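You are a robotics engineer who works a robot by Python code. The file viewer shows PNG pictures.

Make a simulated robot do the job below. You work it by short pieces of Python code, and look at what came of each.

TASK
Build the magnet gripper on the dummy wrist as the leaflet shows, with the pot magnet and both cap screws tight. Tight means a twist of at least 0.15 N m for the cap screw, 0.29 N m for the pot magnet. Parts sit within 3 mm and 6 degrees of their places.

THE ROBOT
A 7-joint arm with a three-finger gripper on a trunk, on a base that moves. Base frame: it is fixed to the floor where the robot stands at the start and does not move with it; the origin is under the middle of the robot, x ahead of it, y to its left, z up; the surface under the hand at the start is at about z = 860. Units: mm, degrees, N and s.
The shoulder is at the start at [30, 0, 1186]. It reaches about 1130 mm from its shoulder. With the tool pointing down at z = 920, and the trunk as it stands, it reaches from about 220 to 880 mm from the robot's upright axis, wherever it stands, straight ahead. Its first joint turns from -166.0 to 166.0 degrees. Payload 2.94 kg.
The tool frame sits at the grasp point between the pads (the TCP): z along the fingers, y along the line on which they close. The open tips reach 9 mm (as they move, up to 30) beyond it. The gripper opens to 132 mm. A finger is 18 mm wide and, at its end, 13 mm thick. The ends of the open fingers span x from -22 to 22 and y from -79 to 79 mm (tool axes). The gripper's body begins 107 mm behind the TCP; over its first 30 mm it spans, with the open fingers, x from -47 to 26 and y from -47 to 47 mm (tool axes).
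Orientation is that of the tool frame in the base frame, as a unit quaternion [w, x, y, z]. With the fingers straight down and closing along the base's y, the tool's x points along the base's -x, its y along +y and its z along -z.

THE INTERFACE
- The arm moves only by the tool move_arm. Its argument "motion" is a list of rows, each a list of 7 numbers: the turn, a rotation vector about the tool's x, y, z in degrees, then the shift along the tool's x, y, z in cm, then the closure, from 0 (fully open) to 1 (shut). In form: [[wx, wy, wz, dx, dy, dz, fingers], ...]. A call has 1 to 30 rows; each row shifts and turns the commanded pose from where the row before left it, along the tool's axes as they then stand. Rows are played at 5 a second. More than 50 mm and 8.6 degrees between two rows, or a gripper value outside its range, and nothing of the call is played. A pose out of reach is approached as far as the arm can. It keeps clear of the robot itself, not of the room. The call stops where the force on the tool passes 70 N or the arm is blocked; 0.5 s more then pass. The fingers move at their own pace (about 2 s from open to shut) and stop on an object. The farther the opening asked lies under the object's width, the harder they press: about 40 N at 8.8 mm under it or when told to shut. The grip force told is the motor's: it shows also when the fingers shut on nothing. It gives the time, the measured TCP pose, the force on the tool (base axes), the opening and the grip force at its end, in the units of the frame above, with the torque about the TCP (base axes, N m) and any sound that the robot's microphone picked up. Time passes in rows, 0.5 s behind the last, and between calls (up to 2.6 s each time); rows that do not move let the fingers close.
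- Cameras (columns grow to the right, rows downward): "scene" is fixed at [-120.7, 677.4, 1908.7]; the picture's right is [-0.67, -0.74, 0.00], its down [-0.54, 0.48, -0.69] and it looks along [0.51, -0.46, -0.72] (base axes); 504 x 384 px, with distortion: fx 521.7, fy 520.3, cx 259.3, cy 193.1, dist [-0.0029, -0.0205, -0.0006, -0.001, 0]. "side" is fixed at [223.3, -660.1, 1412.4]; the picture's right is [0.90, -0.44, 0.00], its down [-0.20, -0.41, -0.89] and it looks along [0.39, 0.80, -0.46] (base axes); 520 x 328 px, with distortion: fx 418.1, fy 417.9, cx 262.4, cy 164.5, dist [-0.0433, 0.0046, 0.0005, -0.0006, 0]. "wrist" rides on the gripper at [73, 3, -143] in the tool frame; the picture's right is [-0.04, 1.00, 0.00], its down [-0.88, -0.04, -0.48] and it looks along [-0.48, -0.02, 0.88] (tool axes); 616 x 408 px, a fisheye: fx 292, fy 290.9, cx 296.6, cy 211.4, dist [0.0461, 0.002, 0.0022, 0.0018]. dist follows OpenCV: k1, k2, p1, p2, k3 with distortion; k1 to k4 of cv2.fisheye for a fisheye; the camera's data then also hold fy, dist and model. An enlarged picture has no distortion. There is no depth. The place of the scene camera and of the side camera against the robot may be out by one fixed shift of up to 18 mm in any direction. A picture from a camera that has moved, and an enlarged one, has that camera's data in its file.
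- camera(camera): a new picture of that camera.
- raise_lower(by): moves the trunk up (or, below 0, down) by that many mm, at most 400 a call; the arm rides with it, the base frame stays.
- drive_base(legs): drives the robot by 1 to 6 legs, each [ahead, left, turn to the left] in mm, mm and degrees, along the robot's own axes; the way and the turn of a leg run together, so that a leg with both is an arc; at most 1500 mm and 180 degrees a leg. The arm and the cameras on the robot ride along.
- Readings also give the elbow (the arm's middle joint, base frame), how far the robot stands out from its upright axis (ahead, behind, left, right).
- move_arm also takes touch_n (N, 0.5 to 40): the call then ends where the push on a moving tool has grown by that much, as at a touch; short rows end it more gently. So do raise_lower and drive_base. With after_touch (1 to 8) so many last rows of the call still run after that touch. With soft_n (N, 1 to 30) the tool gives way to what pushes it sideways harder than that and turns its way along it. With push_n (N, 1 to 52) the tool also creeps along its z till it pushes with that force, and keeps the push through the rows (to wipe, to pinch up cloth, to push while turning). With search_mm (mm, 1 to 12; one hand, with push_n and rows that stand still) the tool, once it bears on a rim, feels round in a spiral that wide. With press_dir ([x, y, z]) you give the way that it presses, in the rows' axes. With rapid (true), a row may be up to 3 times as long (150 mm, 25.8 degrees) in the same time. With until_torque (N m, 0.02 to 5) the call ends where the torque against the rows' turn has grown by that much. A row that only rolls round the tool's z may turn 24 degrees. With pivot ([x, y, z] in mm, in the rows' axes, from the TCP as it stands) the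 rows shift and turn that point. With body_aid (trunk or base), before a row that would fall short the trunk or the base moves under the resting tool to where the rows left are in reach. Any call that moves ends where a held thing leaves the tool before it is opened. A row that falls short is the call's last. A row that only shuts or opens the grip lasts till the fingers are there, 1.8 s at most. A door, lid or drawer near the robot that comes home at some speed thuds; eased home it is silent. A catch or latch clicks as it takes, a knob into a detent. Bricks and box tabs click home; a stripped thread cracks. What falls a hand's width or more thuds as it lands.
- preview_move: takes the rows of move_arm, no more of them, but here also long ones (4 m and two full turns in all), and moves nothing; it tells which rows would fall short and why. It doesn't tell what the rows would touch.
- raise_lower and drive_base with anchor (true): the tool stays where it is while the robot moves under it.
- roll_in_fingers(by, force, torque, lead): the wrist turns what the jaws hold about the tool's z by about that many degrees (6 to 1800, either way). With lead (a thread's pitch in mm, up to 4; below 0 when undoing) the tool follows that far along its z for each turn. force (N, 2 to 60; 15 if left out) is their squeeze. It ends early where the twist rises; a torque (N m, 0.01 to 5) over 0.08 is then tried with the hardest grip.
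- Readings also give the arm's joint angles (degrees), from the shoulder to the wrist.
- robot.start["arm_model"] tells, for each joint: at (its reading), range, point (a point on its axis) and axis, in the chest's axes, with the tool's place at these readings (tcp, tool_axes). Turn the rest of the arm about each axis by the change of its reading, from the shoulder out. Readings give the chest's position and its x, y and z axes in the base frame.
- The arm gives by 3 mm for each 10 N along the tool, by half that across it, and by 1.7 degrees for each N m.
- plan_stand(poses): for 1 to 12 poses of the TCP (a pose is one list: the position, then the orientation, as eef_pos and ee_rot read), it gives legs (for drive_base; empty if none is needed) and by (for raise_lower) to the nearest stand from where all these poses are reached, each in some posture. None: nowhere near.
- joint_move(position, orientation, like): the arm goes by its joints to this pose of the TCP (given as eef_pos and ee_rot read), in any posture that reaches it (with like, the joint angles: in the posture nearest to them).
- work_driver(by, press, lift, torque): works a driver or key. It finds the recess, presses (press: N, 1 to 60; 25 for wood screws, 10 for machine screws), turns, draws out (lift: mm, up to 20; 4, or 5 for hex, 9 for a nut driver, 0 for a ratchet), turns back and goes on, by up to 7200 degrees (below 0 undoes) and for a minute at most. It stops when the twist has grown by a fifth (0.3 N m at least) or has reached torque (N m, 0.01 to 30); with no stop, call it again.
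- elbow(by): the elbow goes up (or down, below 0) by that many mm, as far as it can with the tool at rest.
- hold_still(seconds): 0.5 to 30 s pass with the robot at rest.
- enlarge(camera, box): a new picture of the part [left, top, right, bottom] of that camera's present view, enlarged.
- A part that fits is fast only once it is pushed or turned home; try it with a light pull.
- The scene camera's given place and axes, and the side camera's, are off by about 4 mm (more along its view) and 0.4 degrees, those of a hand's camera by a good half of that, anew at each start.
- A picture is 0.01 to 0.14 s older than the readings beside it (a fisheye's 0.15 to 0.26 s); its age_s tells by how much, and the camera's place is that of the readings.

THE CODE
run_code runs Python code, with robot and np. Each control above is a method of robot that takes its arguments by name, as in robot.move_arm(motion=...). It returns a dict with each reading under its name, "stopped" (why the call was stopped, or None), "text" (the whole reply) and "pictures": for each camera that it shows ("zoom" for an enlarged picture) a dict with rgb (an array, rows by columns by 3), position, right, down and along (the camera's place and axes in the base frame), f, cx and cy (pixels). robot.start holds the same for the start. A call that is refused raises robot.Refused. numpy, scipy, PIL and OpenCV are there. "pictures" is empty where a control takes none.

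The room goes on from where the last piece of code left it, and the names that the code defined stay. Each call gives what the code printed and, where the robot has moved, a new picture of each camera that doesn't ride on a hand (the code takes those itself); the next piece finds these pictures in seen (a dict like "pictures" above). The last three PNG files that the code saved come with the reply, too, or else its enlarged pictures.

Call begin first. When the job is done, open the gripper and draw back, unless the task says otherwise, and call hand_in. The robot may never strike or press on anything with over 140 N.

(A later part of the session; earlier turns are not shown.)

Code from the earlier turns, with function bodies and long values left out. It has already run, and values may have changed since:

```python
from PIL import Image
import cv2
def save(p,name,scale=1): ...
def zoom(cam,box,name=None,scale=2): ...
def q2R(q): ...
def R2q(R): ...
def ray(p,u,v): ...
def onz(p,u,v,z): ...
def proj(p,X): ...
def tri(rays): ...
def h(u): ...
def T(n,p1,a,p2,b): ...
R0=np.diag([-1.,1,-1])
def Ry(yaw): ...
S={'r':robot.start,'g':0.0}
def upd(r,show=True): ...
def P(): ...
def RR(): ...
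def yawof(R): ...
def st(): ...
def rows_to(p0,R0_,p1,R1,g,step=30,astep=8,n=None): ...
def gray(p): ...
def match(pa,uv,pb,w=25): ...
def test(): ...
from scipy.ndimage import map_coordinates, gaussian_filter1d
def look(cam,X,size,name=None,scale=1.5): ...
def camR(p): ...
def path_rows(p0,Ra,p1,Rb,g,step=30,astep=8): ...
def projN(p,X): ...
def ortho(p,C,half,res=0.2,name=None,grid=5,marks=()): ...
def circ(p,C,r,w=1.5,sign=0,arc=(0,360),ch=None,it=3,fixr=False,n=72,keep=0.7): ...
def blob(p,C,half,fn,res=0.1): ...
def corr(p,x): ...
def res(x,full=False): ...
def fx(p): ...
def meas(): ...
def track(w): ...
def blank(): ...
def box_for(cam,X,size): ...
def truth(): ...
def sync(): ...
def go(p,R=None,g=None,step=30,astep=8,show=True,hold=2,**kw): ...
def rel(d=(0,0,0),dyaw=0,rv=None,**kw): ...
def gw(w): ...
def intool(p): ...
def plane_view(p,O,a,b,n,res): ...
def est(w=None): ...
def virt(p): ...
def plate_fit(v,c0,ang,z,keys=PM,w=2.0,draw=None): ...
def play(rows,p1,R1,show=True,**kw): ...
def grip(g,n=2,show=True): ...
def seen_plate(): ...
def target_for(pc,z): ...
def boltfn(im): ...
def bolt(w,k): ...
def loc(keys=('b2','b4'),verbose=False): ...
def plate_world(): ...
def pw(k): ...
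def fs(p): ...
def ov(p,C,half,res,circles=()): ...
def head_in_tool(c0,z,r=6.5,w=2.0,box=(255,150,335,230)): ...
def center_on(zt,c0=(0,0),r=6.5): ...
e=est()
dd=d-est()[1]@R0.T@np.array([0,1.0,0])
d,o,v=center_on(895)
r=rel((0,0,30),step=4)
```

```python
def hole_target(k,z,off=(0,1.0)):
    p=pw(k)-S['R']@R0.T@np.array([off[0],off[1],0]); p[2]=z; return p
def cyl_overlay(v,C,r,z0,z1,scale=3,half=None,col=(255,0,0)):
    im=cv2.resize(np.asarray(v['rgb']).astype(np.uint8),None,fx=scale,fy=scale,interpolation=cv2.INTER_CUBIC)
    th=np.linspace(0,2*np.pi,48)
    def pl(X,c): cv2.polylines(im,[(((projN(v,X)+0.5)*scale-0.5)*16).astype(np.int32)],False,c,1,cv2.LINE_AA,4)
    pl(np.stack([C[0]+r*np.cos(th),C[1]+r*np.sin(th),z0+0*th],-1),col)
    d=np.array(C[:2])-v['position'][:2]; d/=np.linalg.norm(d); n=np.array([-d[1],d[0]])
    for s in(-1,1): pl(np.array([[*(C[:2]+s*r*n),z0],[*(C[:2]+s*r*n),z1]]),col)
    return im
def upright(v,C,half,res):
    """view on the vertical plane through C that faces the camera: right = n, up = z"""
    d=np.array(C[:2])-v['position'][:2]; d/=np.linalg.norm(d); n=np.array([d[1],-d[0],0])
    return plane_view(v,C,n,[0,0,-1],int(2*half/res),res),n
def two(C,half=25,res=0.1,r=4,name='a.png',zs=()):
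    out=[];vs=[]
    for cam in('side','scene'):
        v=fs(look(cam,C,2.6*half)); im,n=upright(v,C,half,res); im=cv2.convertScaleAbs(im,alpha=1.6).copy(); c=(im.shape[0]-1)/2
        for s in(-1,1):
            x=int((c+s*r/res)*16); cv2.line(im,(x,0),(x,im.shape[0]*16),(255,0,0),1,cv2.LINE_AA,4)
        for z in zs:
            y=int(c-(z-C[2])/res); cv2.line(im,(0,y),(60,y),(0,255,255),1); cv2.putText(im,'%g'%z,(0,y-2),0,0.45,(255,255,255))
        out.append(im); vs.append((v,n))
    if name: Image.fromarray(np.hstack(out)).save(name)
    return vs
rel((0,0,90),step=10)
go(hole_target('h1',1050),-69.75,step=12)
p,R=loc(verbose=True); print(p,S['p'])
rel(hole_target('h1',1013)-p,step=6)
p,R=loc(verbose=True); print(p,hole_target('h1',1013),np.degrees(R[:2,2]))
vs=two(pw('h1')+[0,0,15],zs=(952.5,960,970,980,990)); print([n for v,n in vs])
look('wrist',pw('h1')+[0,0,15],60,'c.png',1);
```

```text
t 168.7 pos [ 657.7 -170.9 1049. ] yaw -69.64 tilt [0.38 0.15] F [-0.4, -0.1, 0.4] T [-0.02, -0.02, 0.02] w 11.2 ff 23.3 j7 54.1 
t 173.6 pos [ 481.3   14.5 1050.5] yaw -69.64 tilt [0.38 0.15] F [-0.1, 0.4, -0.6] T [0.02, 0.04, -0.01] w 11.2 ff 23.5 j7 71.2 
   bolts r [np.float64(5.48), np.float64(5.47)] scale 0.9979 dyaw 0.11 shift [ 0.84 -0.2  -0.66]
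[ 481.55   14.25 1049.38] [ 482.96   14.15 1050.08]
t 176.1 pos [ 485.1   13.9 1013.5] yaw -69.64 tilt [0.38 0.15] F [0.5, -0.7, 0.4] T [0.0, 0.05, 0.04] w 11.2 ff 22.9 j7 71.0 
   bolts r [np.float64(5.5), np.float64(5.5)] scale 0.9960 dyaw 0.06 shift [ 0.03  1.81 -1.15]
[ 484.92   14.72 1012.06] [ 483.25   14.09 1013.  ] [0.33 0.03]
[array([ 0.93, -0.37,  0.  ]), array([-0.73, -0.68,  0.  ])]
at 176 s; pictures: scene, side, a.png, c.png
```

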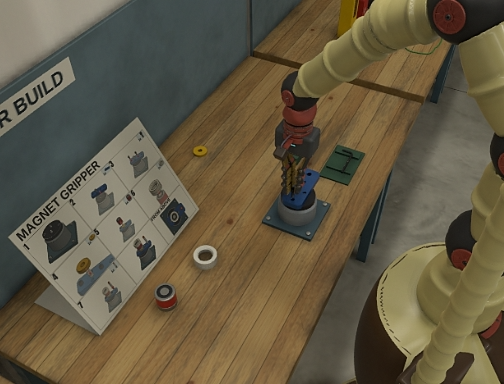

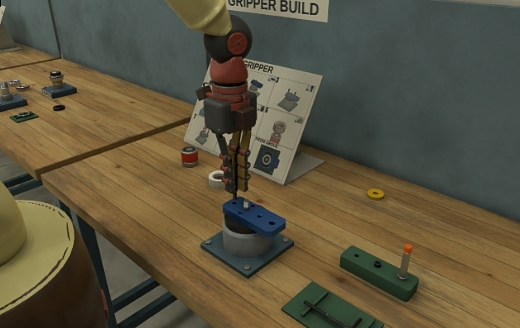

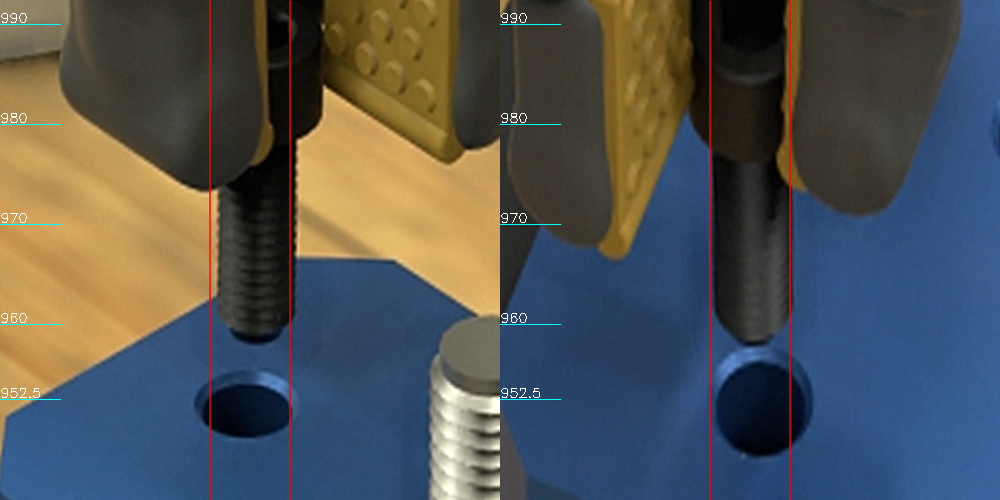

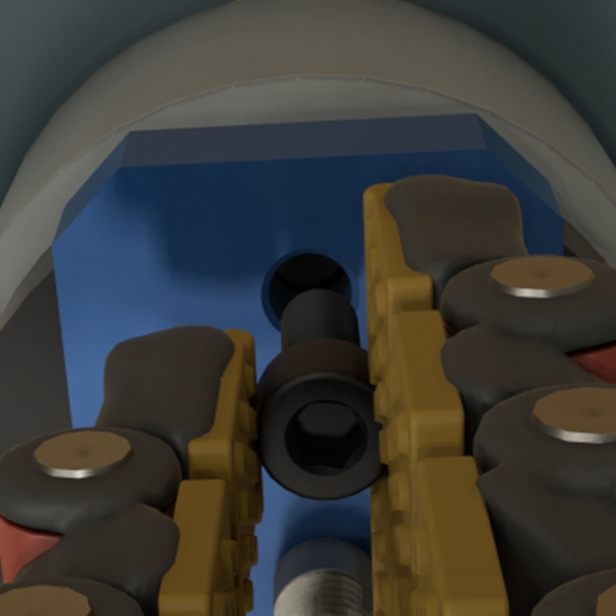

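```python
rel((-1.2,-0.3,-4),step=2)
p,R=loc(verbose=True); print(p)
vs=two(pw('h1')+[0,0,15],zs=(952.5,960,970,980,990))
```

```text
t 177.2 pos [ 484.8   12.8 1009.2] yaw -69.64 tilt [0.38 0.15] F [-0.3, 0.4, -0.8] T [-0.02, -0.01, -0.04] w 11.2 ff 23.0 j7 71.0 
   bolts r [np.float64(5.5), np.float64(5.47)] scale 0.9970 dyaw 0.04 shift [ 0.82  1.42 -0.84]
[ 484.87   13.68 1009.12]
at 177 s; pictures: scene, side, a.png
```

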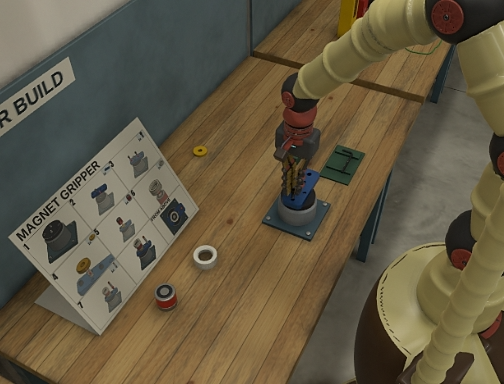

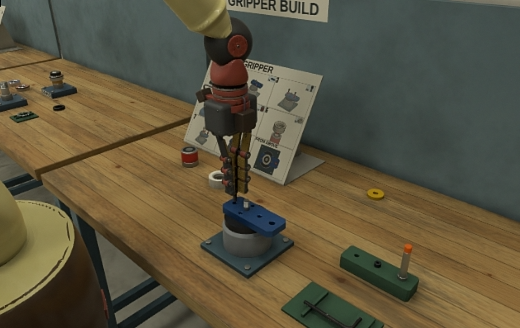

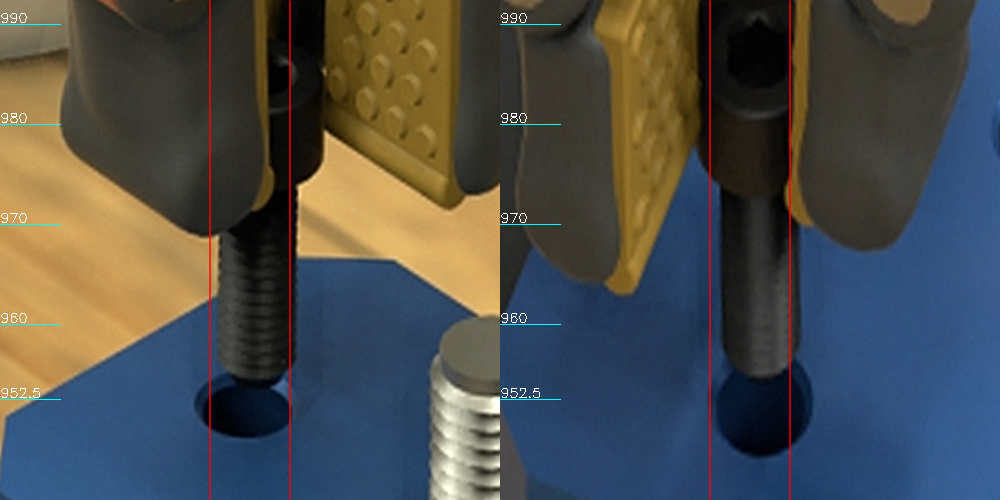

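```python
r=rel((-1.0,0.4,-4),step=1,touch_n=4)
if not r['stopped']: r=rel((0,0,-20),step=1,touch_n=4)
r=upd(robot.hold_still(seconds=0.6)); print(r.get('mean force'))
p,R=loc(verbose=True); print(p)
vs=two(pw('h1')+[0,0,10],zs=(952.5,960,970,980))
```

```text
t 178.7 pos [ 482.4   12.6 1005.2] yaw -69.64 tilt [0.38 0.15] F [-0.1, 0.4, -0.6] T [0.0, 0.0, 0.0] w 11.2 ff 23.1 j7 71.0 
t 182.6 pos [484.   14.4 990.6] yaw -69.80 tilt [0.32 0.06] F [0.7, 2.3, -1.8] T [0.04, -0.05, -0.04] w 11.2 ff 22.5 j7 70.9 STOP: stopped in row 17: the force on the tool changed by as much as was asked; the commanded pose now lies on the row's line, as far along as the tool got
t 183.2 pos [484.   14.4 990.6] yaw -69.80 tilt [0.32 0.06] F [1.0, 2.2, -1.8] T [0.06, -0.04, -0.01] w 11.2 ff 23.2 j7 70.9 
[1.43, 2.47, -1.41]
   bolts r [np.float64(5.53), np.float64(5.49)] scale 0.9935 dyaw 0.05 shift [ 0.04  0.12 -1.69]
[483.27  14.32 988.57]
at 183 s; pictures: scene, side, a.png
```

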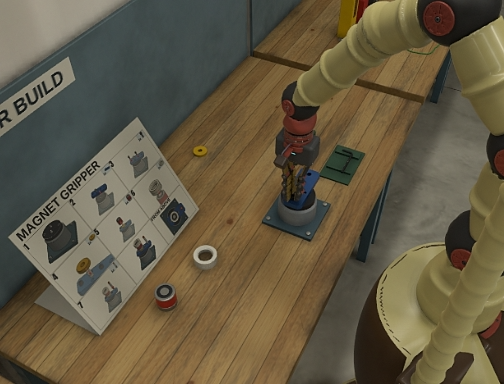

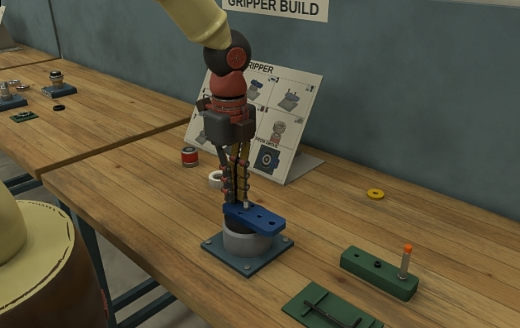

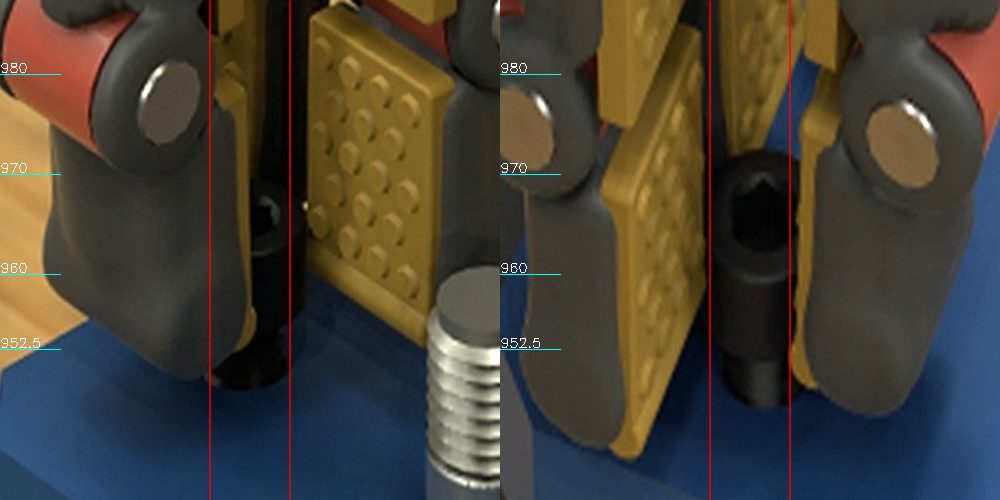

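```python
grip(gw(21),3)
S['p']=est()[0]
go(S['p']+[0,0,1.0],0,astep=6)
d,o,v=center_on(966,c0=(0,0.5)); print(d,o); print(loc(('b1','b2'),True)[0])
Image.fromarray(ov(v,[0,0,o[0][2]],20,0.08,[(o[0],o[1]),([0,0,0],0.3)])).save('b.png')
vs=two(pw('h1')+[0,0,10],zs=(952.5,960,970,980))
```

```text
t 184.3 pos [482.8  13.7 991.1] yaw -69.64 tilt [0.22 0.12] F [0.5, -0.1, -0.2] T [0.02, -0.03, 0.01] w 21.4 ff 0.0 j7 71.0 
t 187.2 pos [482.1  13.3 992.4] yaw 0.23 tilt [0.23 0.12] F [0.2, 0.9, -0.7] T [-0.01, -0.01, 0.06] w 20.7 ff 0.1 j7 0.9 
[1.92 1.01 0.01] (array([  1.92,   1.  , -26.44]), 6.604831456093696, 0.022269545976041805, 72)
   bolts r [np.float64(5.49), np.float64(5.5)] scale 0.9907 dyaw -0.37 shift [ 0.67  0.73 -2.44]
[482.76  13.94 990.03]
at 187 s; pictures: scene, side, b.png, a.png
```

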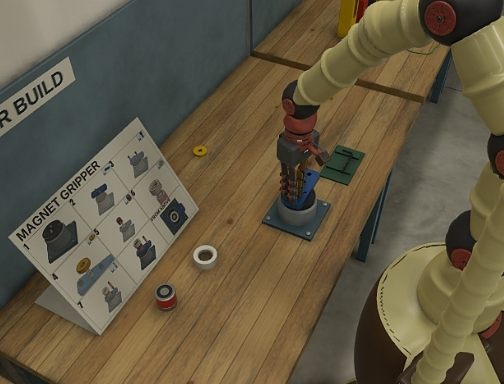

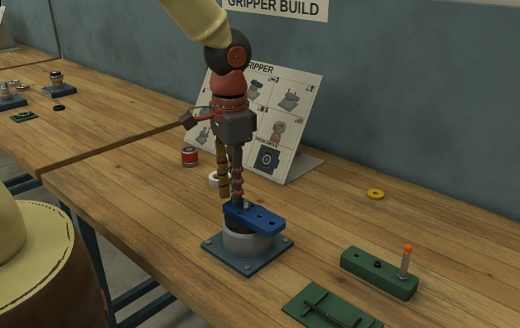

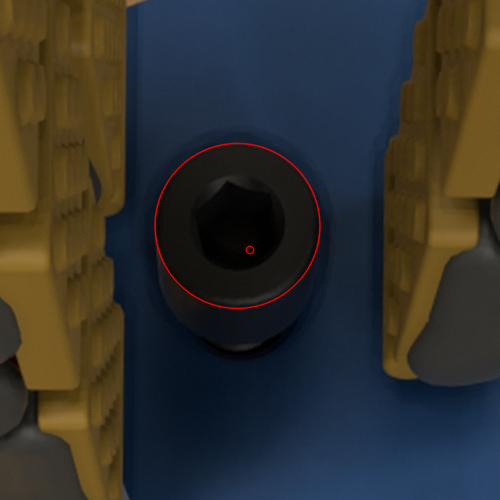

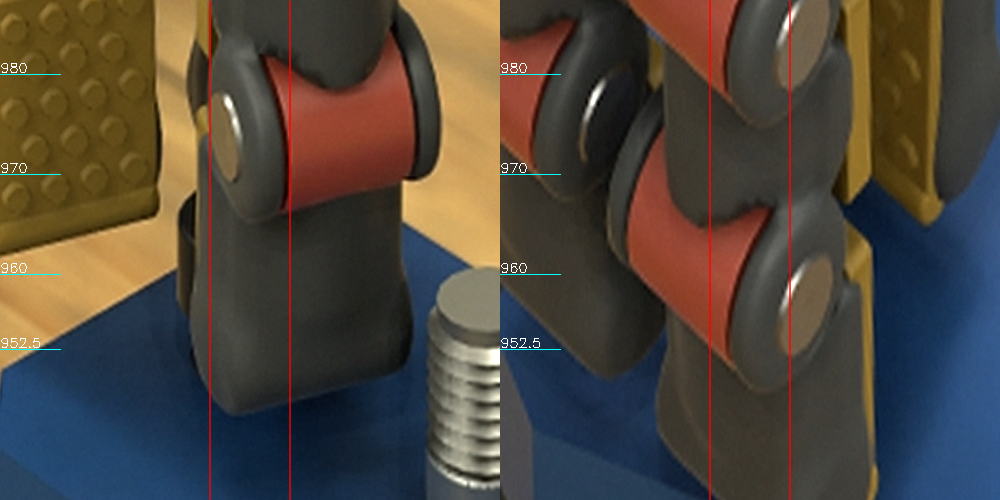

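```python
def head3(c0=(0,1.0),z0=-23,rt=6.47,w=2.0,box=(255,150,335,230),ch=(0,0.3,1),name=None):
    v=virt(zoom('wrist',box)); o=circ(v,[c0[0],c0[1],z0],rt,w,sign=1,arc=(-100,100),ch=list(ch))
    X=v['position']+(o[0]-v['position'])*rt/o[1]
    if name: Image.fromarray(cv2.convertScaleAbs(ov(v,[0,0,z0],20,0.08,[(o[0],o[1]),([0,0,z0],0.3)]),alpha=1.8)).save(name)
    return X,o[2],v
def roll(**kw):
    r=robot.roll_in_fingers(**kw); upd(r)
    print('  >>',[l for l in r['text'].split('\n') if l.split(':')[0] not in('time_s','eef_pos','ee_rot','force','torque','grip_width','finger_force','joint angles','elbow',"joints allow a turn about the tool's z of",'trunk travel left (down, up)','robot x, y, heading','stands out','chest position','chest axes')])
    e=est(); S['p']=e[0]; S['R']=Ry(yawof(e[1])); S['g']=gw(r['grip_width']); return r
rel((0.3,0,-0.7),dyaw=45,astep=6)
print(head3()[:2])
r=roll(by=720,force=15,lead=1.25,torque=0.25)
print(head3(name='b.png')[:2])
vs=two(pw('h1')+[0,0,10],zs=(952.5,960,970,980))
```

```text
t 189.3 pos [482.4  12.8 992.2] yaw 44.92 tilt [0.17 0.19] F [-0.3, 0.2, 0.2] T [-0.02, 0.03, 0.01] w 20.7 ff 0.0 j7 -43.8 
(array([  2.02,   0.36, -24.46]), 0.024160142758558045)
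t 226.9 pos [482.7  13.8 989.6] yaw -135.59 tilt [0.49 0.32] F [0.7, 0.9, 0.7] T [-0.02, 0.0, 0.01] w 18.4 ff 0.0 j7 136.7 
  >> ['mean force: [-0.23, 0.44, -0.52]', 'fingers rolled: 720.0', 'strokes: 5']
(array([ -1.15,   0.48, -24.92]), 0.02337132937404718)
at 227 s; pictures: scene, side, b.png, a.png
```

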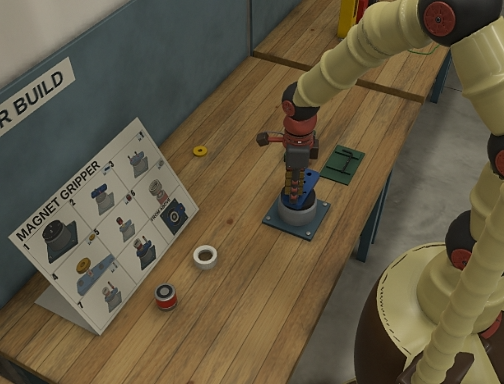

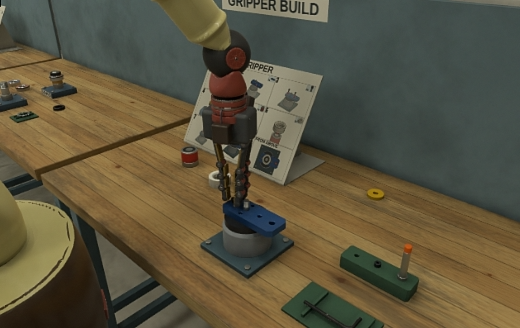

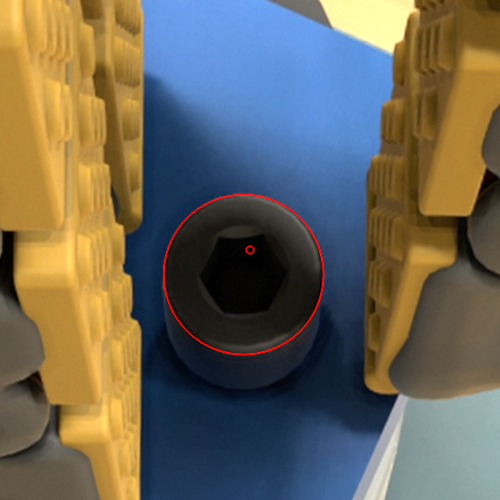

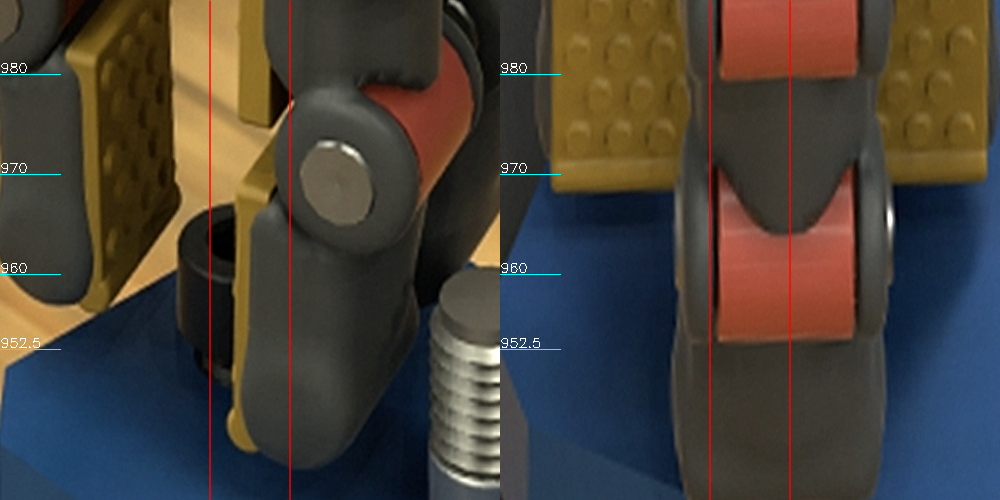

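```python
def recenter(want=(0,0.8,-23.0),tol=0.5,n=3,z0=None,**kw):
    for i in range(n):
        X,q,v=head3(z0=want[2] if z0 is None else z0,**kw); d=X-np.array(want); print('   head',X,'q %.3f'%q)
        if np.abs(d[:2]).max()<tol and abs(d[2])<tol*1.4: break
        assert np.linalg.norm(d)<6 and q<0.1
        rel(S['R']@R0.T@d*0.9,show=False)
    return X
grip(gw(22),2)
go(S['p'],20,astep=8)
recenter()
go(S['p'],110)
print(head3()[:2])
r=roll(by=1200,force=15,lead=1.25,torque=0.25)
print(head3(name='b.png')[:2])
vs=two(pw('h1')+[0,0,10],zs=(952.5,960,970,980))
```

```text
t 227.9 pos [483.1  14.  989.1] yaw -135.59 tilt [0.42 0.17] F [1.2, 1.0, 0.2] T [-0.03, 0.03, 0.04] w 21.5 ff 0.0 j7 136.8 
t 232.4 pos [482.8  14.  989.8] yaw 20.17 tilt [0.35 0.64] F [0.5, -0.2, -0.1] T [0.04, 0.01, 0.02] w 21.5 ff 0.0 j7 -19.8 
   head [ 22.59  -1.15 -71.77] q 0.214
Traceback (most recent call last):
  File "code40", line 11, in <module>
    recenter()
    ~~~~~~~~^^
  File "code40", line 6, in recenter
    assert np.linalg.norm(d)<6 and q<0.1
           ^^^^^^^^^^^^^^^^^^^^^^^^^^^^^
AssertionError
at 232 s; pictures: scene, side, 387_zoom.png
```

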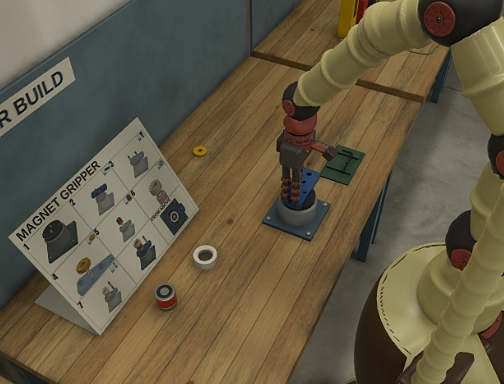

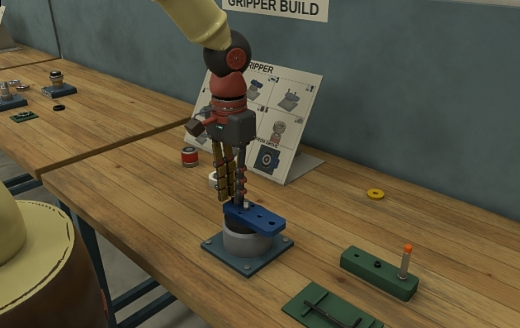

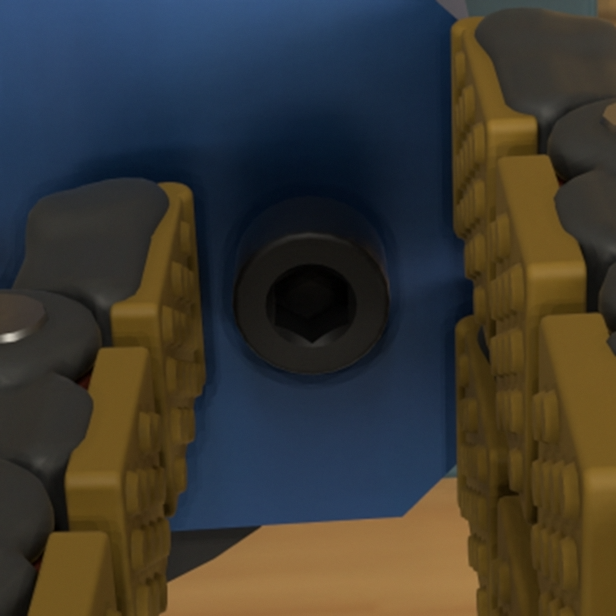

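```python
def head3(c0=(0,1.0),z0=-23,rt=6.47,w=1.3,box=(255,150,335,230),ch=(-0.7,0.5,0.5),name=None,sign=1,arc=(-100,100),spread=(-2,0,2)):
    v=virt(zoom('wrist',box)); best=None
    for dx in spread:
        for dy in spread:
            try: o=circ(v,[c0[0]+dx,c0[1]+dy,z0],rt,w,sign=sign,arc=arc,ch=list(ch))
            except Exception: continue
            sc=o[2]+0.005*(72-o[3])
            if abs(o[1]/rt-1)<0.06 and (best is None or sc<best[0]): best=(sc,o)
    o=best[1]
    X=v['position']+(o[0]-v['position'])*rt/o[1]
    if name: Image.fromarray(cv2.convertScaleAbs(ov(v,[0,0,z0],max(20,rt+6),max(20,rt+6)/250,[(o[0],o[1]),([0,0,z0],0.3)]),alpha=1.8)).save(name)
    return X,o[2],v
recenter()
print(head3(name='b.png')[:2]); st()
```

```text
head [ -0.32  -1.64 -23.74] q 0.029
   head [  0.63   0.39 -24.11] q 0.017
   head [ -0.15   1.27 -23.08] q 0.021
(array([ -0.23,   1.27, -22.9 ]), 0.02480588701806896)
t 233.8 pos [483.3  12.3 987.7] yaw 20.15 tilt [0.35 0.64] F [0.3, 0.9, -0.7] T [-0.01, 0.01, -0.01] w 21.5 ff 0.1 j7 -20.0
at 234 s; pictures: scene, side, b.png
```

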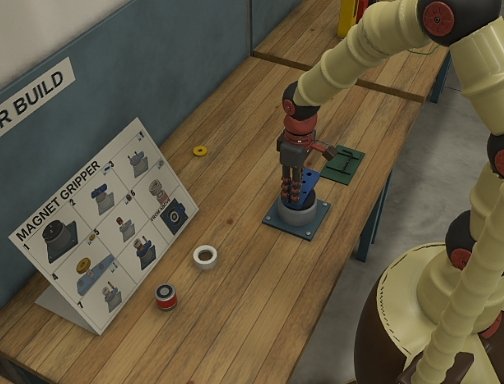

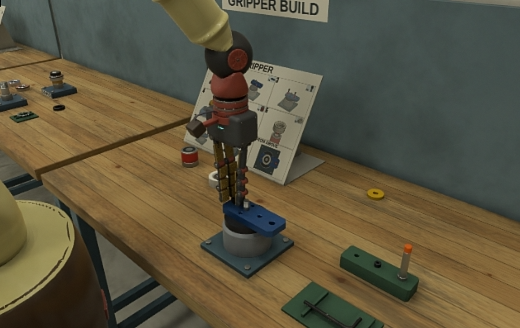

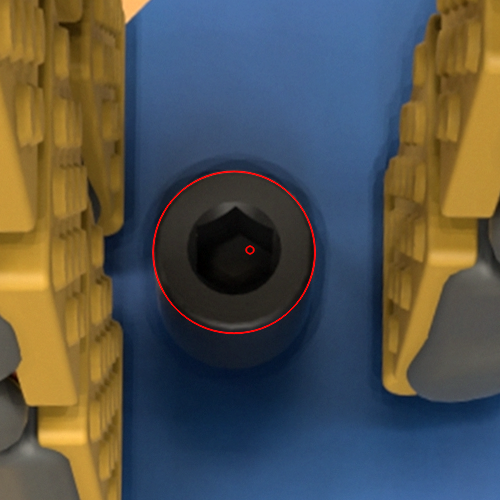

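```python
def level(show=True):
    e=est(); S['R']=e[1]; return go(S['p'],Ry(yawof(e[1])),show=show)
level()
recenter(want=(0,0.6,-23))
go(S['p'],105)
print(head3()[:2])
r=roll(by=1200,force=15,lead=1.25,torque=0.25)
print(head3(name='b.png')[:2])
vs=two(pw('h1')+[0,0,10],zs=(952.5,960,970,980))
```

```text
t 234.5 pos [483.4  10.9 989.5] yaw 20.04 tilt [-0.07 -0.25] F [-0.1, 0.7, 0.4] T [0.0, 0.02, 0.04] w 21.5 ff 0.1 j7 -18.5 
   head [  0.55   1.95 -22.56] q 0.017
   head [ -0.48   0.47 -23.73] q 0.021
   head [  0.37   0.02 -22.9 ] q 0.024
t 239.5 pos [483.4  12.5 985.7] yaw 104.70 tilt [ 0.04 -0.32] F [-0.3, 0.1, 0.0] T [-0.02, 0.0, 0.0] w 21.5 ff 0.0 j7 -102.7 
(array([  1.01,  -0.43, -22.73]), 0.01563650923174098)
t 306.9 pos [483.   14.6 984.6] yaw -94.94 tilt [-0.75 -0.54] F [0.6, -0.2, 0.0] T [-0.01, 0.0, -0.03] w 17.4 ff 0.0 j7 97.7 STOP: the twist at the wrist rose to the torque asked for
  >> ['mean force: [-0.46, -0.4, -0.5]', 'fingers rolled: 1117.0', 'strokes: 8', 'stopped: the twist at the wrist rose to the torque asked for']
(array([ -0.08,   0.88, -23.69]), 0.015706782837520805)
at 307 s; pictures: scene, side, b.png, a.png
```

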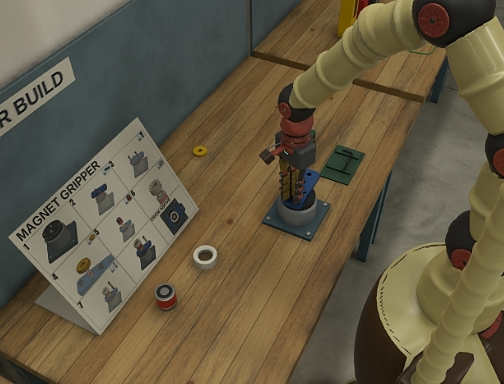

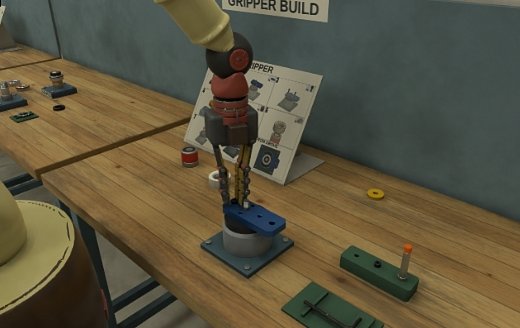

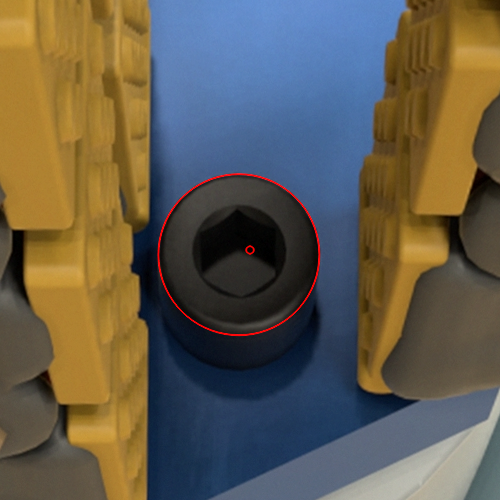

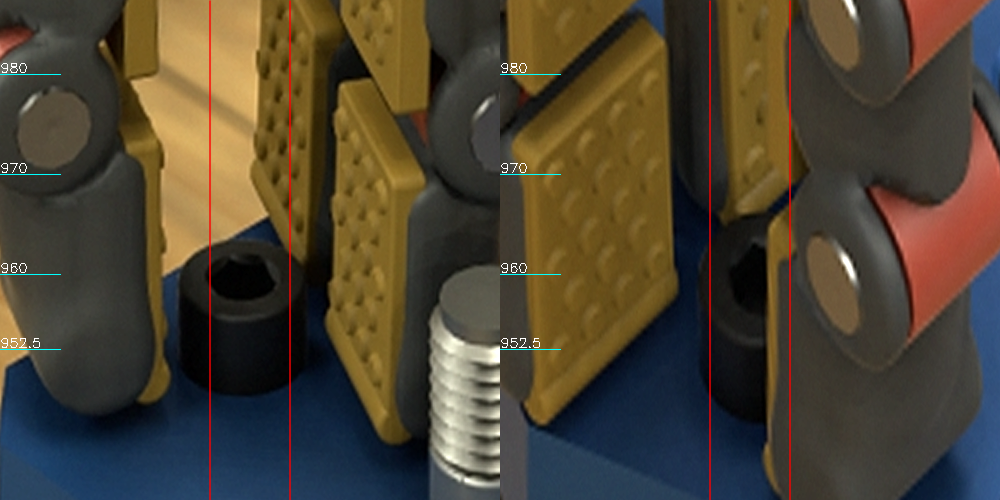

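```python
def hexang(v,X):
    im=ortho(v,X,5,0.04).astype(np.float32).mean(2); c=(im.shape[0]-1)/2
    th=np.radians(np.arange(0,360,2)); rr=np.arange(2.4,4.2,0.04)
    pr=map_coordinates(im,[c-np.cos(th)[:,None]*rr/0.04,c-np.sin(th)[:,None]*rr/0.04],order=1)
    g=gaussian_filter1d(pr,2,axis=1,order=1); re=rr[g.argmax(1)]
    return np.degrees(np.angle((np.clip(re,2.9,3.7)*np.exp(6j*th)).sum()))/6
def meanT(n=6):
    T=[];F=[]
    for i in range(n):
        r=upd(robot.hold_still(seconds=0.5),False); T.append(r['torque']); F.append(r['mean force'])
    return np.mean(T,0),np.mean(F,0)
grip(gw(22),2)
go(S['p'],-20); level()
X=recenter(want=(0,1.0,-23))
X,q,v=head3(name='a.png'); h0=hexang(v,X)+yawof(est()[1]); print('hex',h0%60, 'zero',meanT())
grip(gw(14),2); grip(1.0,4); print(meanT())
for i in range(8):
    rel(dyaw=-1.0,show=False); T,F=meanT(3); print(i,'yaw %.1f'%yawof(RR()),T,F)
    if T[2]>0.24: break
blank()
```

```text
t 307.9 pos [483.   14.3 984.5] yaw -94.94 tilt [-0.84 -0.61] F [-0.9, -0.6, 0.3] T [0.02, -0.02, -0.04] w 22.3 ff 0.0 j7 97.8 
t 310.5 pos [483.3  14.2 984.6] yaw -19.58 tilt [-0.7  -0.69] F [-0.7, -0.3, -0.1] T [0.02, 0.01, 0.03] w 22.3 ff 0.1 j7 22.7 
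t 311.2 pos [484.4  14.2 984.6] yaw -19.70 tilt [0.15 0.21] F [-0.3, -0.1, -0.2] T [-0.03, -0.02, 0.03] w 22.3 ff 0.1 j7 20.8 
   head [  0.13   0.52 -24.27] q 0.017
   head [  1.12   0.29 -22.8 ] q 0.016
   head [ -0.55   0.21 -23.09] q 0.017
hex 28.77022357522737 zero (array([ 0.  , -0.  ,  0.01]), array([0.1 , 0.23, 0.03]))
t 317.6 pos [482.7  13.2 984.2] yaw -19.70 tilt [0.13 0.09] F [-0.2, 0.1, -0.2] T [0.02, 0.03, 0.03] w 14.6 ff 0.1 j7 20.8 
t 319.4 pos [482.3  14.1 983.7] yaw -19.58 tilt [0.02 0.11] F [0.8, 3.1, 0.0] T [0.03, -0.04, 0.12] w 11.1 ff 39.3 j7 20.6 
(array([ 0.03, -0.01,  0.04]), array([0.73, 3.01, 0.02]))
0 yaw -20.6 [0.13 0.02 0.05] [1.13 7.01 0.01]
1 yaw -21.8 [0.09 0.01 0.08] [-1.78  5.03  1.67]
2 yaw -22.7 [0.07 0.04 0.05] [-1.33  4.66  1.51]
3 yaw -23.7 [0.09 0.03 0.05] [2.03 5.12 0.33]
4 yaw -25.1 [ 0.11 -0.06 -0.01] [3.11 1.93 2.4 ]
5 yaw -25.5 [ 0.03 -0.04 -0.  ] [3.26 1.98 2.5 ]
6 yaw -26.8 [-0.   -0.14 -0.  ] [2.96 2.1  2.27]
7 yaw -27.9 [ 0.   -0.07 -0.  ] [ 2.88 -0.08  0.8 ]
at 340 s; pictures: scene, side, a.png
```

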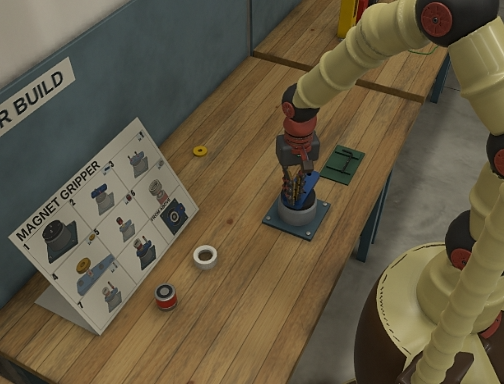

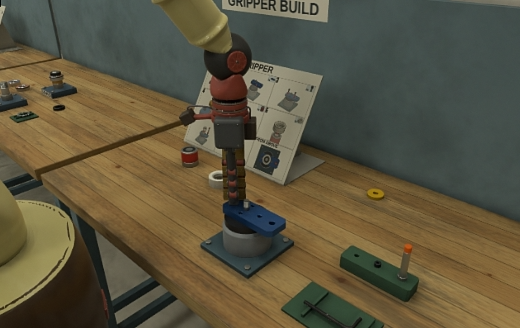

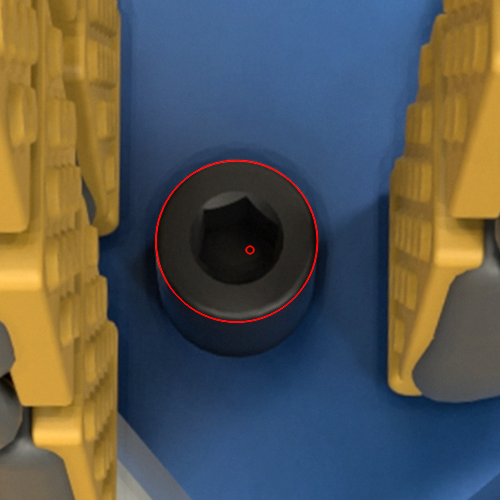

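```python
v_before,X_before=v,X
v=virt(zoom('wrist',(255,150,335,230)))
def worldhex(v,X,yaw):
    a=np.radians(yaw); ex=np.array([np.cos(a),-np.sin(a),0]); ey=np.array([np.sin(a),np.cos(a),0])
    return cv2.convertScaleAbs(plane_view(v,X,-ey,-ex,400,0.04),alpha=4)
Image.fromarray(np.hstack([worldhex(v_before,X_before,-19.7),worldhex(v,[0,1,-23],yawof(est()[1]))])).save('a.png')
print(yawof(est()[1]))
```

```text
-27.89366371165049
at 340 s; pictures: a.png
```

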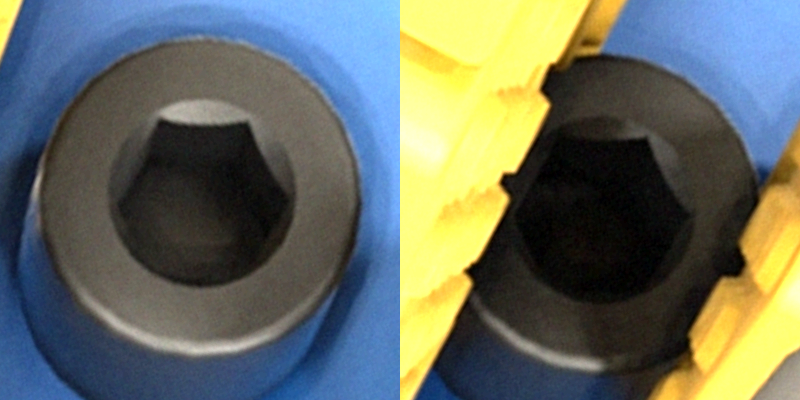

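```python
r=rel(dyaw=-24,astep=3,until_torque=0.2); print(r['text'].split('\n')[-1])
v=virt(zoom('wrist',(255,150,335,230)))
Image.fromarray(np.hstack([worldhex(v_before,X_before,-19.7),worldhex(v,[0,1,-23],yawof(est()[1]))])).save('a.png')
print(yawof(est()[1]), meanT(2))
```

```text
t 341.2 pos [483.   13.2 984.3] yaw -31.58 tilt [0.05 0.58] F [-0.7, 0.3, 1.0] T [-0.06, 0.01, -0.08] w 9.3 ff 40.2 j7 32.1 STOP: stopped in row 3: the torque grew by the amount asked; the commanded pose is now the measured one
stopped in row 3: the torque grew by the amount asked; the commanded pose is now the measured one
-31.65109282525543 (array([-0.01,  0.04,  0.  ]), array([-0.78, -0.2 ,  1.76]))
at 342 s; pictures: scene, side, a.png
```

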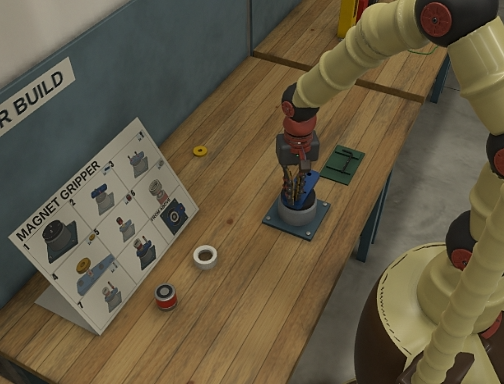

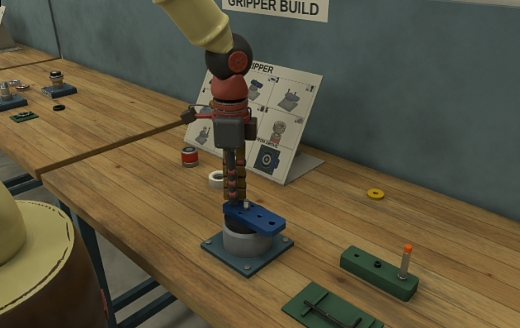

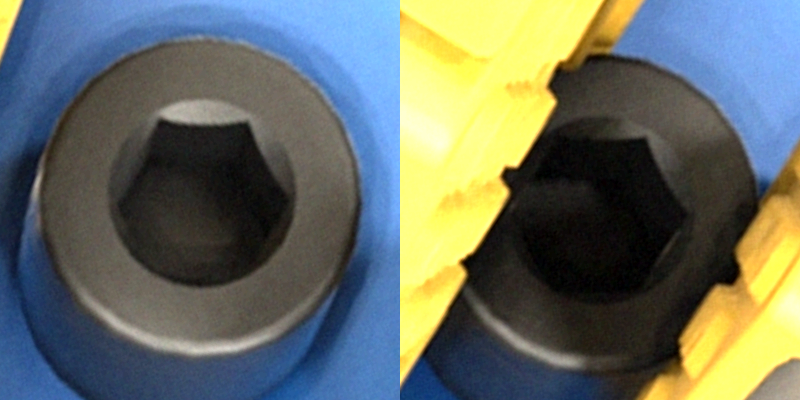

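```python
S['p']=est()[0]
grip(gw(24),3)
rel((0,0,60),step=10)
S['R']=est()[1]
go([560,-80,1050],-69.75,step=20)
go([676,-211,975],-69.75,step=20)
go([675.8,-211.2,932],-69.75,step=8); level()
X=recenter(want=(0,1.0,-34),ch=(-1,1,0))
print(head3(z0=-34,ch=(-1,1,0),name='a.png')[:2]); look('side',[676,-211,915],110,'b.png',1.3);
```

```text
t 343.4 pos [483.1  12.8 984.1] yaw -31.32 tilt [0.01 0.47] F [0.0, 0.7, 0.5] T [0.02, 0.04, 0.01] w 24.5 ff 0.0 j7 31.9 
t 345.2 pos [ 484.4   13.3 1044.4] yaw -31.32 tilt [0.01 0.47] F [0.3, 1.0, 0.4] T [0.01, -0.02, -0.02] w 24.5 ff 0.1 j7 32.1 
t 347.3 pos [ 558.4  -79.1 1050.9] yaw -69.80 tilt [0.23 0.12] F [-0.8, 0.6, -0.4] T [-0.01, 0.0, 0.01] w 24.5 ff 0.0 j7 60.7 
t 350.6 pos [ 677.6 -208.8  976.4] yaw -69.80 tilt [0.23 0.12] F [0.2, -0.3, -0.2] T [-0.02, 0.03, 0.02] w 24.5 ff 0.1 j7 51.3 
t 352.4 pos [ 676.  -210.5  932.1] yaw -69.80 tilt [0.13 0.19] F [-0.4, 0.3, -0.5] T [0.02, -0.01, -0.03] w 24.5 ff 0.1 j7 51.2 
t 353.0 pos [ 676.2 -210.4  932.2] yaw -69.80 tilt [0.23 0.12] F [0.8, -0.3, 0.7] T [-0.02, 0.03, 0.03] w 24.5 ff 0.0 j7 51.2 
   head [  0.2   -0.45 -35.98] q 0.022
   head [  0.28   0.84 -33.68] q 0.029
(array([  0.04,   0.86, -33.15]), 0.030588673542762734)
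at 354 s; pictures: scene, side, a.png, b.png
```

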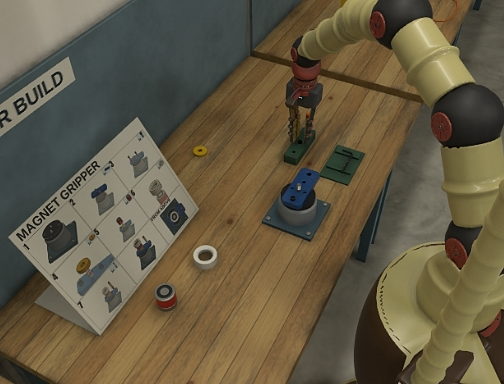

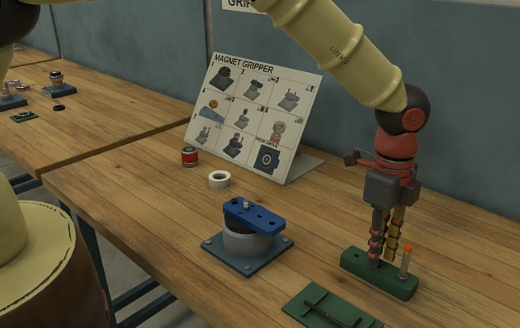

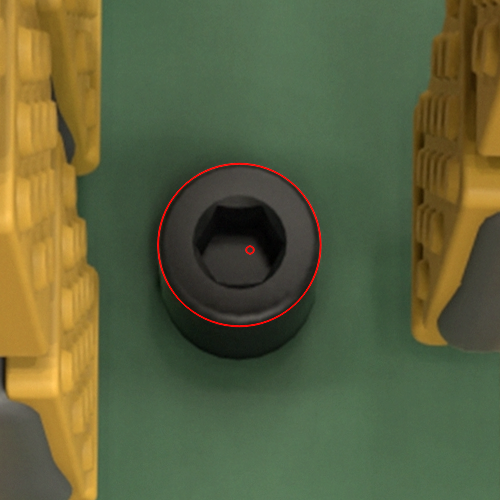

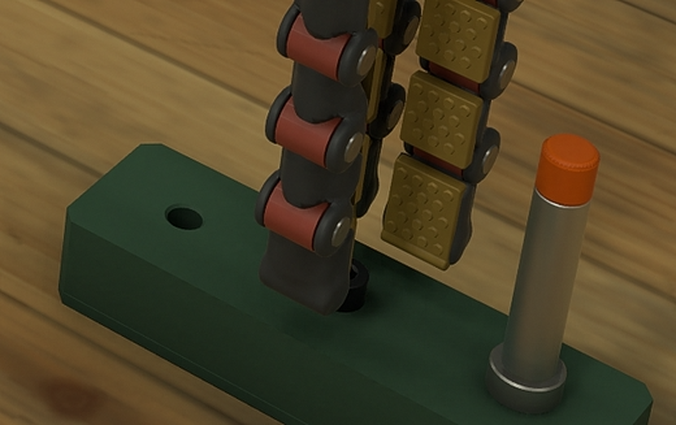

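```python
grip(gw(21),2)
r=rel((0,0,-15),step=1,touch_n=2.5); S['p']=est()[0]
X=head3(z0=-22,ch=(-1,1,0))[0]; print(X)
if np.hypot(X[0],X[1]-1)>0.9:
    rel(S['R']@R0.T@np.array([X[0],X[1]-1,0.3])); print(head3(z0=-22,ch=(-1,1,0))[0])
grip(gw(14),2); r=grip(gw(4),3); print(r.get('mean force'))
r=rel((0,0,12),step=2); print(r.get('mean force'))
r=rel((0,0,30),step=4); print(r.get('mean force'))
assert r['grip_width']>9
rel((0,0,90),step=10)
go(hole_target('h2',1050),-69.75,step=12)
p,R=loc(verbose=True); print(p,S['p'])
rel(hole_target('h2',1010)-p,step=6)
p,R=loc(verbose=True); print(p,hole_target('h2',1010),np.degrees(R[:2,2]))
vs=two(pw('h2')+[0,0,15],zs=(952.5,960,970,980,990)); print([n for v,n in vs])
look('wrist',pw('h2')+[0,0,15],60,'c.png',1);
```

```text
t 354.4 pos [ 675.7 -210.8  928.5] yaw -69.80 tilt [0.07 0.09] F [-0.5, 0.3, -0.5] T [0.0, -0.02, 0.0] w 21.1 ff 0.1 j7 51.1 
t 358.0 pos [ 676.2 -210.6  917.4] yaw -69.80 tilt [0.07 0.09] F [0.0, 0.2, 1.6] T [-0.04, 0.04, -0.01] w 21.1 ff 0.0 j7 51.1 STOP: stopped in row 15: the force on the tool changed by as much as was asked; the commanded pose now lies on the row's line, as far along as the tool got
[  0.4    1.39 -23.27]
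t 359.0 pos [ 676.5 -210.7  917.4] yaw -69.73 tilt [-0.12  0.22] F [0.1, 0.7, 0.4] T [0.03, 0.01, 0.0] w 13.0 ff 0.2 j7 51.1 
t 360.6 pos [ 676.6 -210.7  917.5] yaw -69.80 tilt [0.23 0.12] F [-0.8, -0.7, 3.0] T [-0.01, 0.04, -0.04] w 10.8 ff 23.4 j7 51.3 
[-0.49, 0.06, 1.26]
t 362.3 pos [ 675.1 -212.4  929.5] yaw -69.80 tilt [0.23 0.12] F [1.4, 0.8, 0.3] T [0.01, -0.03, -0.01] w 10.8 ff 23.4 j7 51.2 
[0.55, 0.12, -0.52]
t 364.4 pos [ 674.5 -213.3  958.8] yaw -69.80 tilt [0.23 0.12] F [1.1, -0.3, -0.4] T [-0.02, 0.01, 0.03] w 10.8 ff 23.4 j7 51.2 
[-0.03, 0.24, -0.07]
t 366.7 pos [ 674.6 -211.  1049.2] yaw -69.80 tilt [0.23 0.12] F [0.2, -0.3, 0.4] T [0.01, 0.01, -0.06] w 10.8 ff 23.1 j7 51.4 
t 372.1 pos [ 507.9  -50.6 1048.2] yaw -69.64 tilt [-0.12  0.22] F [0.5, 0.6, -0.6] T [0.03, 0.03, 0.0] w 10.8 ff 23.2 j7 63.1 
   bolts r [np.float64(5.47), np.float64(5.21)] scale 1.0034 dyaw -0.07 shift [1.34 1.41 1.07]
[ 507.6   -50.41 1048.66] [ 507.54  -51.43 1049.73]
t 374.0 pos [ 506.6  -53.5 1010.9] yaw -69.64 tilt [ 0.06 -0.32] F [-0.7, -0.9, -0.4] T [0.05, 0.01, 0.02] w 10.8 ff 23.3 j7 63.4 
   bolts r [np.float64(5.49), np.float64(5.23)] scale 0.9996 dyaw -0.05 shift [-0.79 -0.91 -0.1 ]
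[ 507.01  -53.73 1010.86] [ 507.48  -51.58 1010.  ] [ 0.14 -0.17]
[array([ 0.9 , -0.43,  0.  ]), array([-0.75, -0.66,  0.  ])]
at 374 s; pictures: scene, side, a.png, c.png
```

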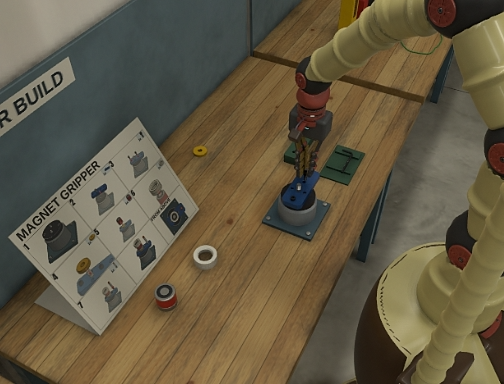

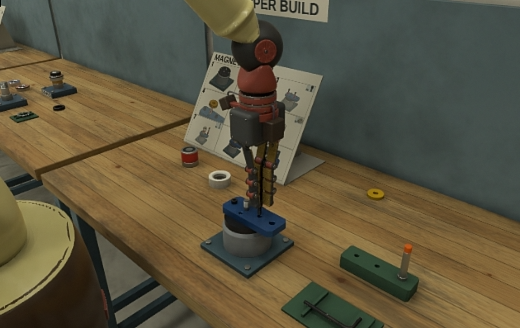

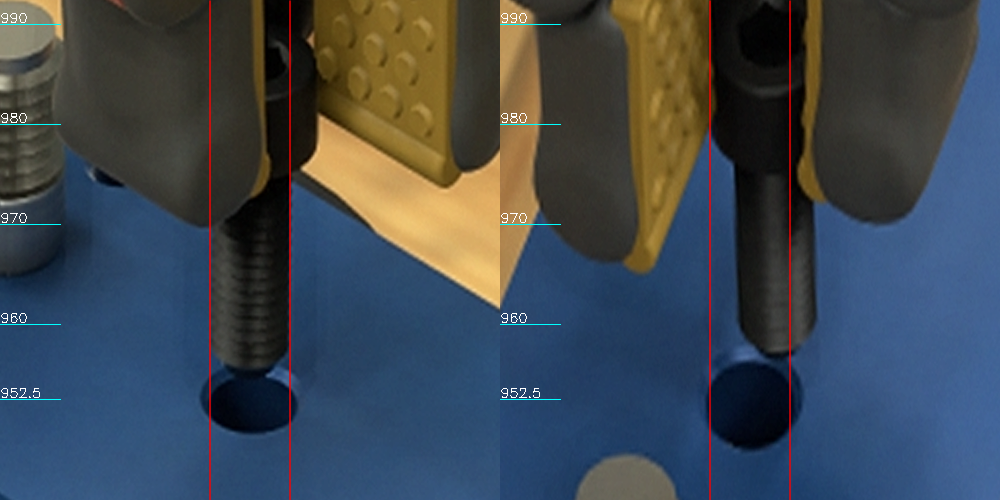

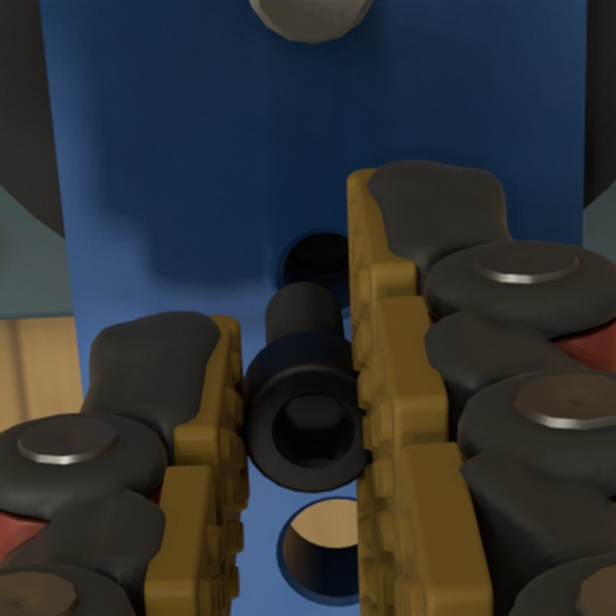

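```python
rel((1.1,2.2,-2),step=2)
p,R=loc(verbose=True); print(p)
vs=two(pw('h2')+[0,0,15],zs=(952.5,960,970,980,990))
```

```text
t 374.9 pos [ 507.9  -52.4 1010.3] yaw -69.64 tilt [ 0.12 -0.22] F [-0.4, 0.2, -0.3] T [0.01, 0.0, 0.0] w 10.8 ff 22.9 j7 63.6 
   bolts r [np.float64(5.48), np.float64(5.23)] scale 1.0028 dyaw -0.04 shift [ 0.49 -0.4   0.79]
[ 508.45  -52.24 1009.54]
at 375 s; pictures: scene, side, a.png
```

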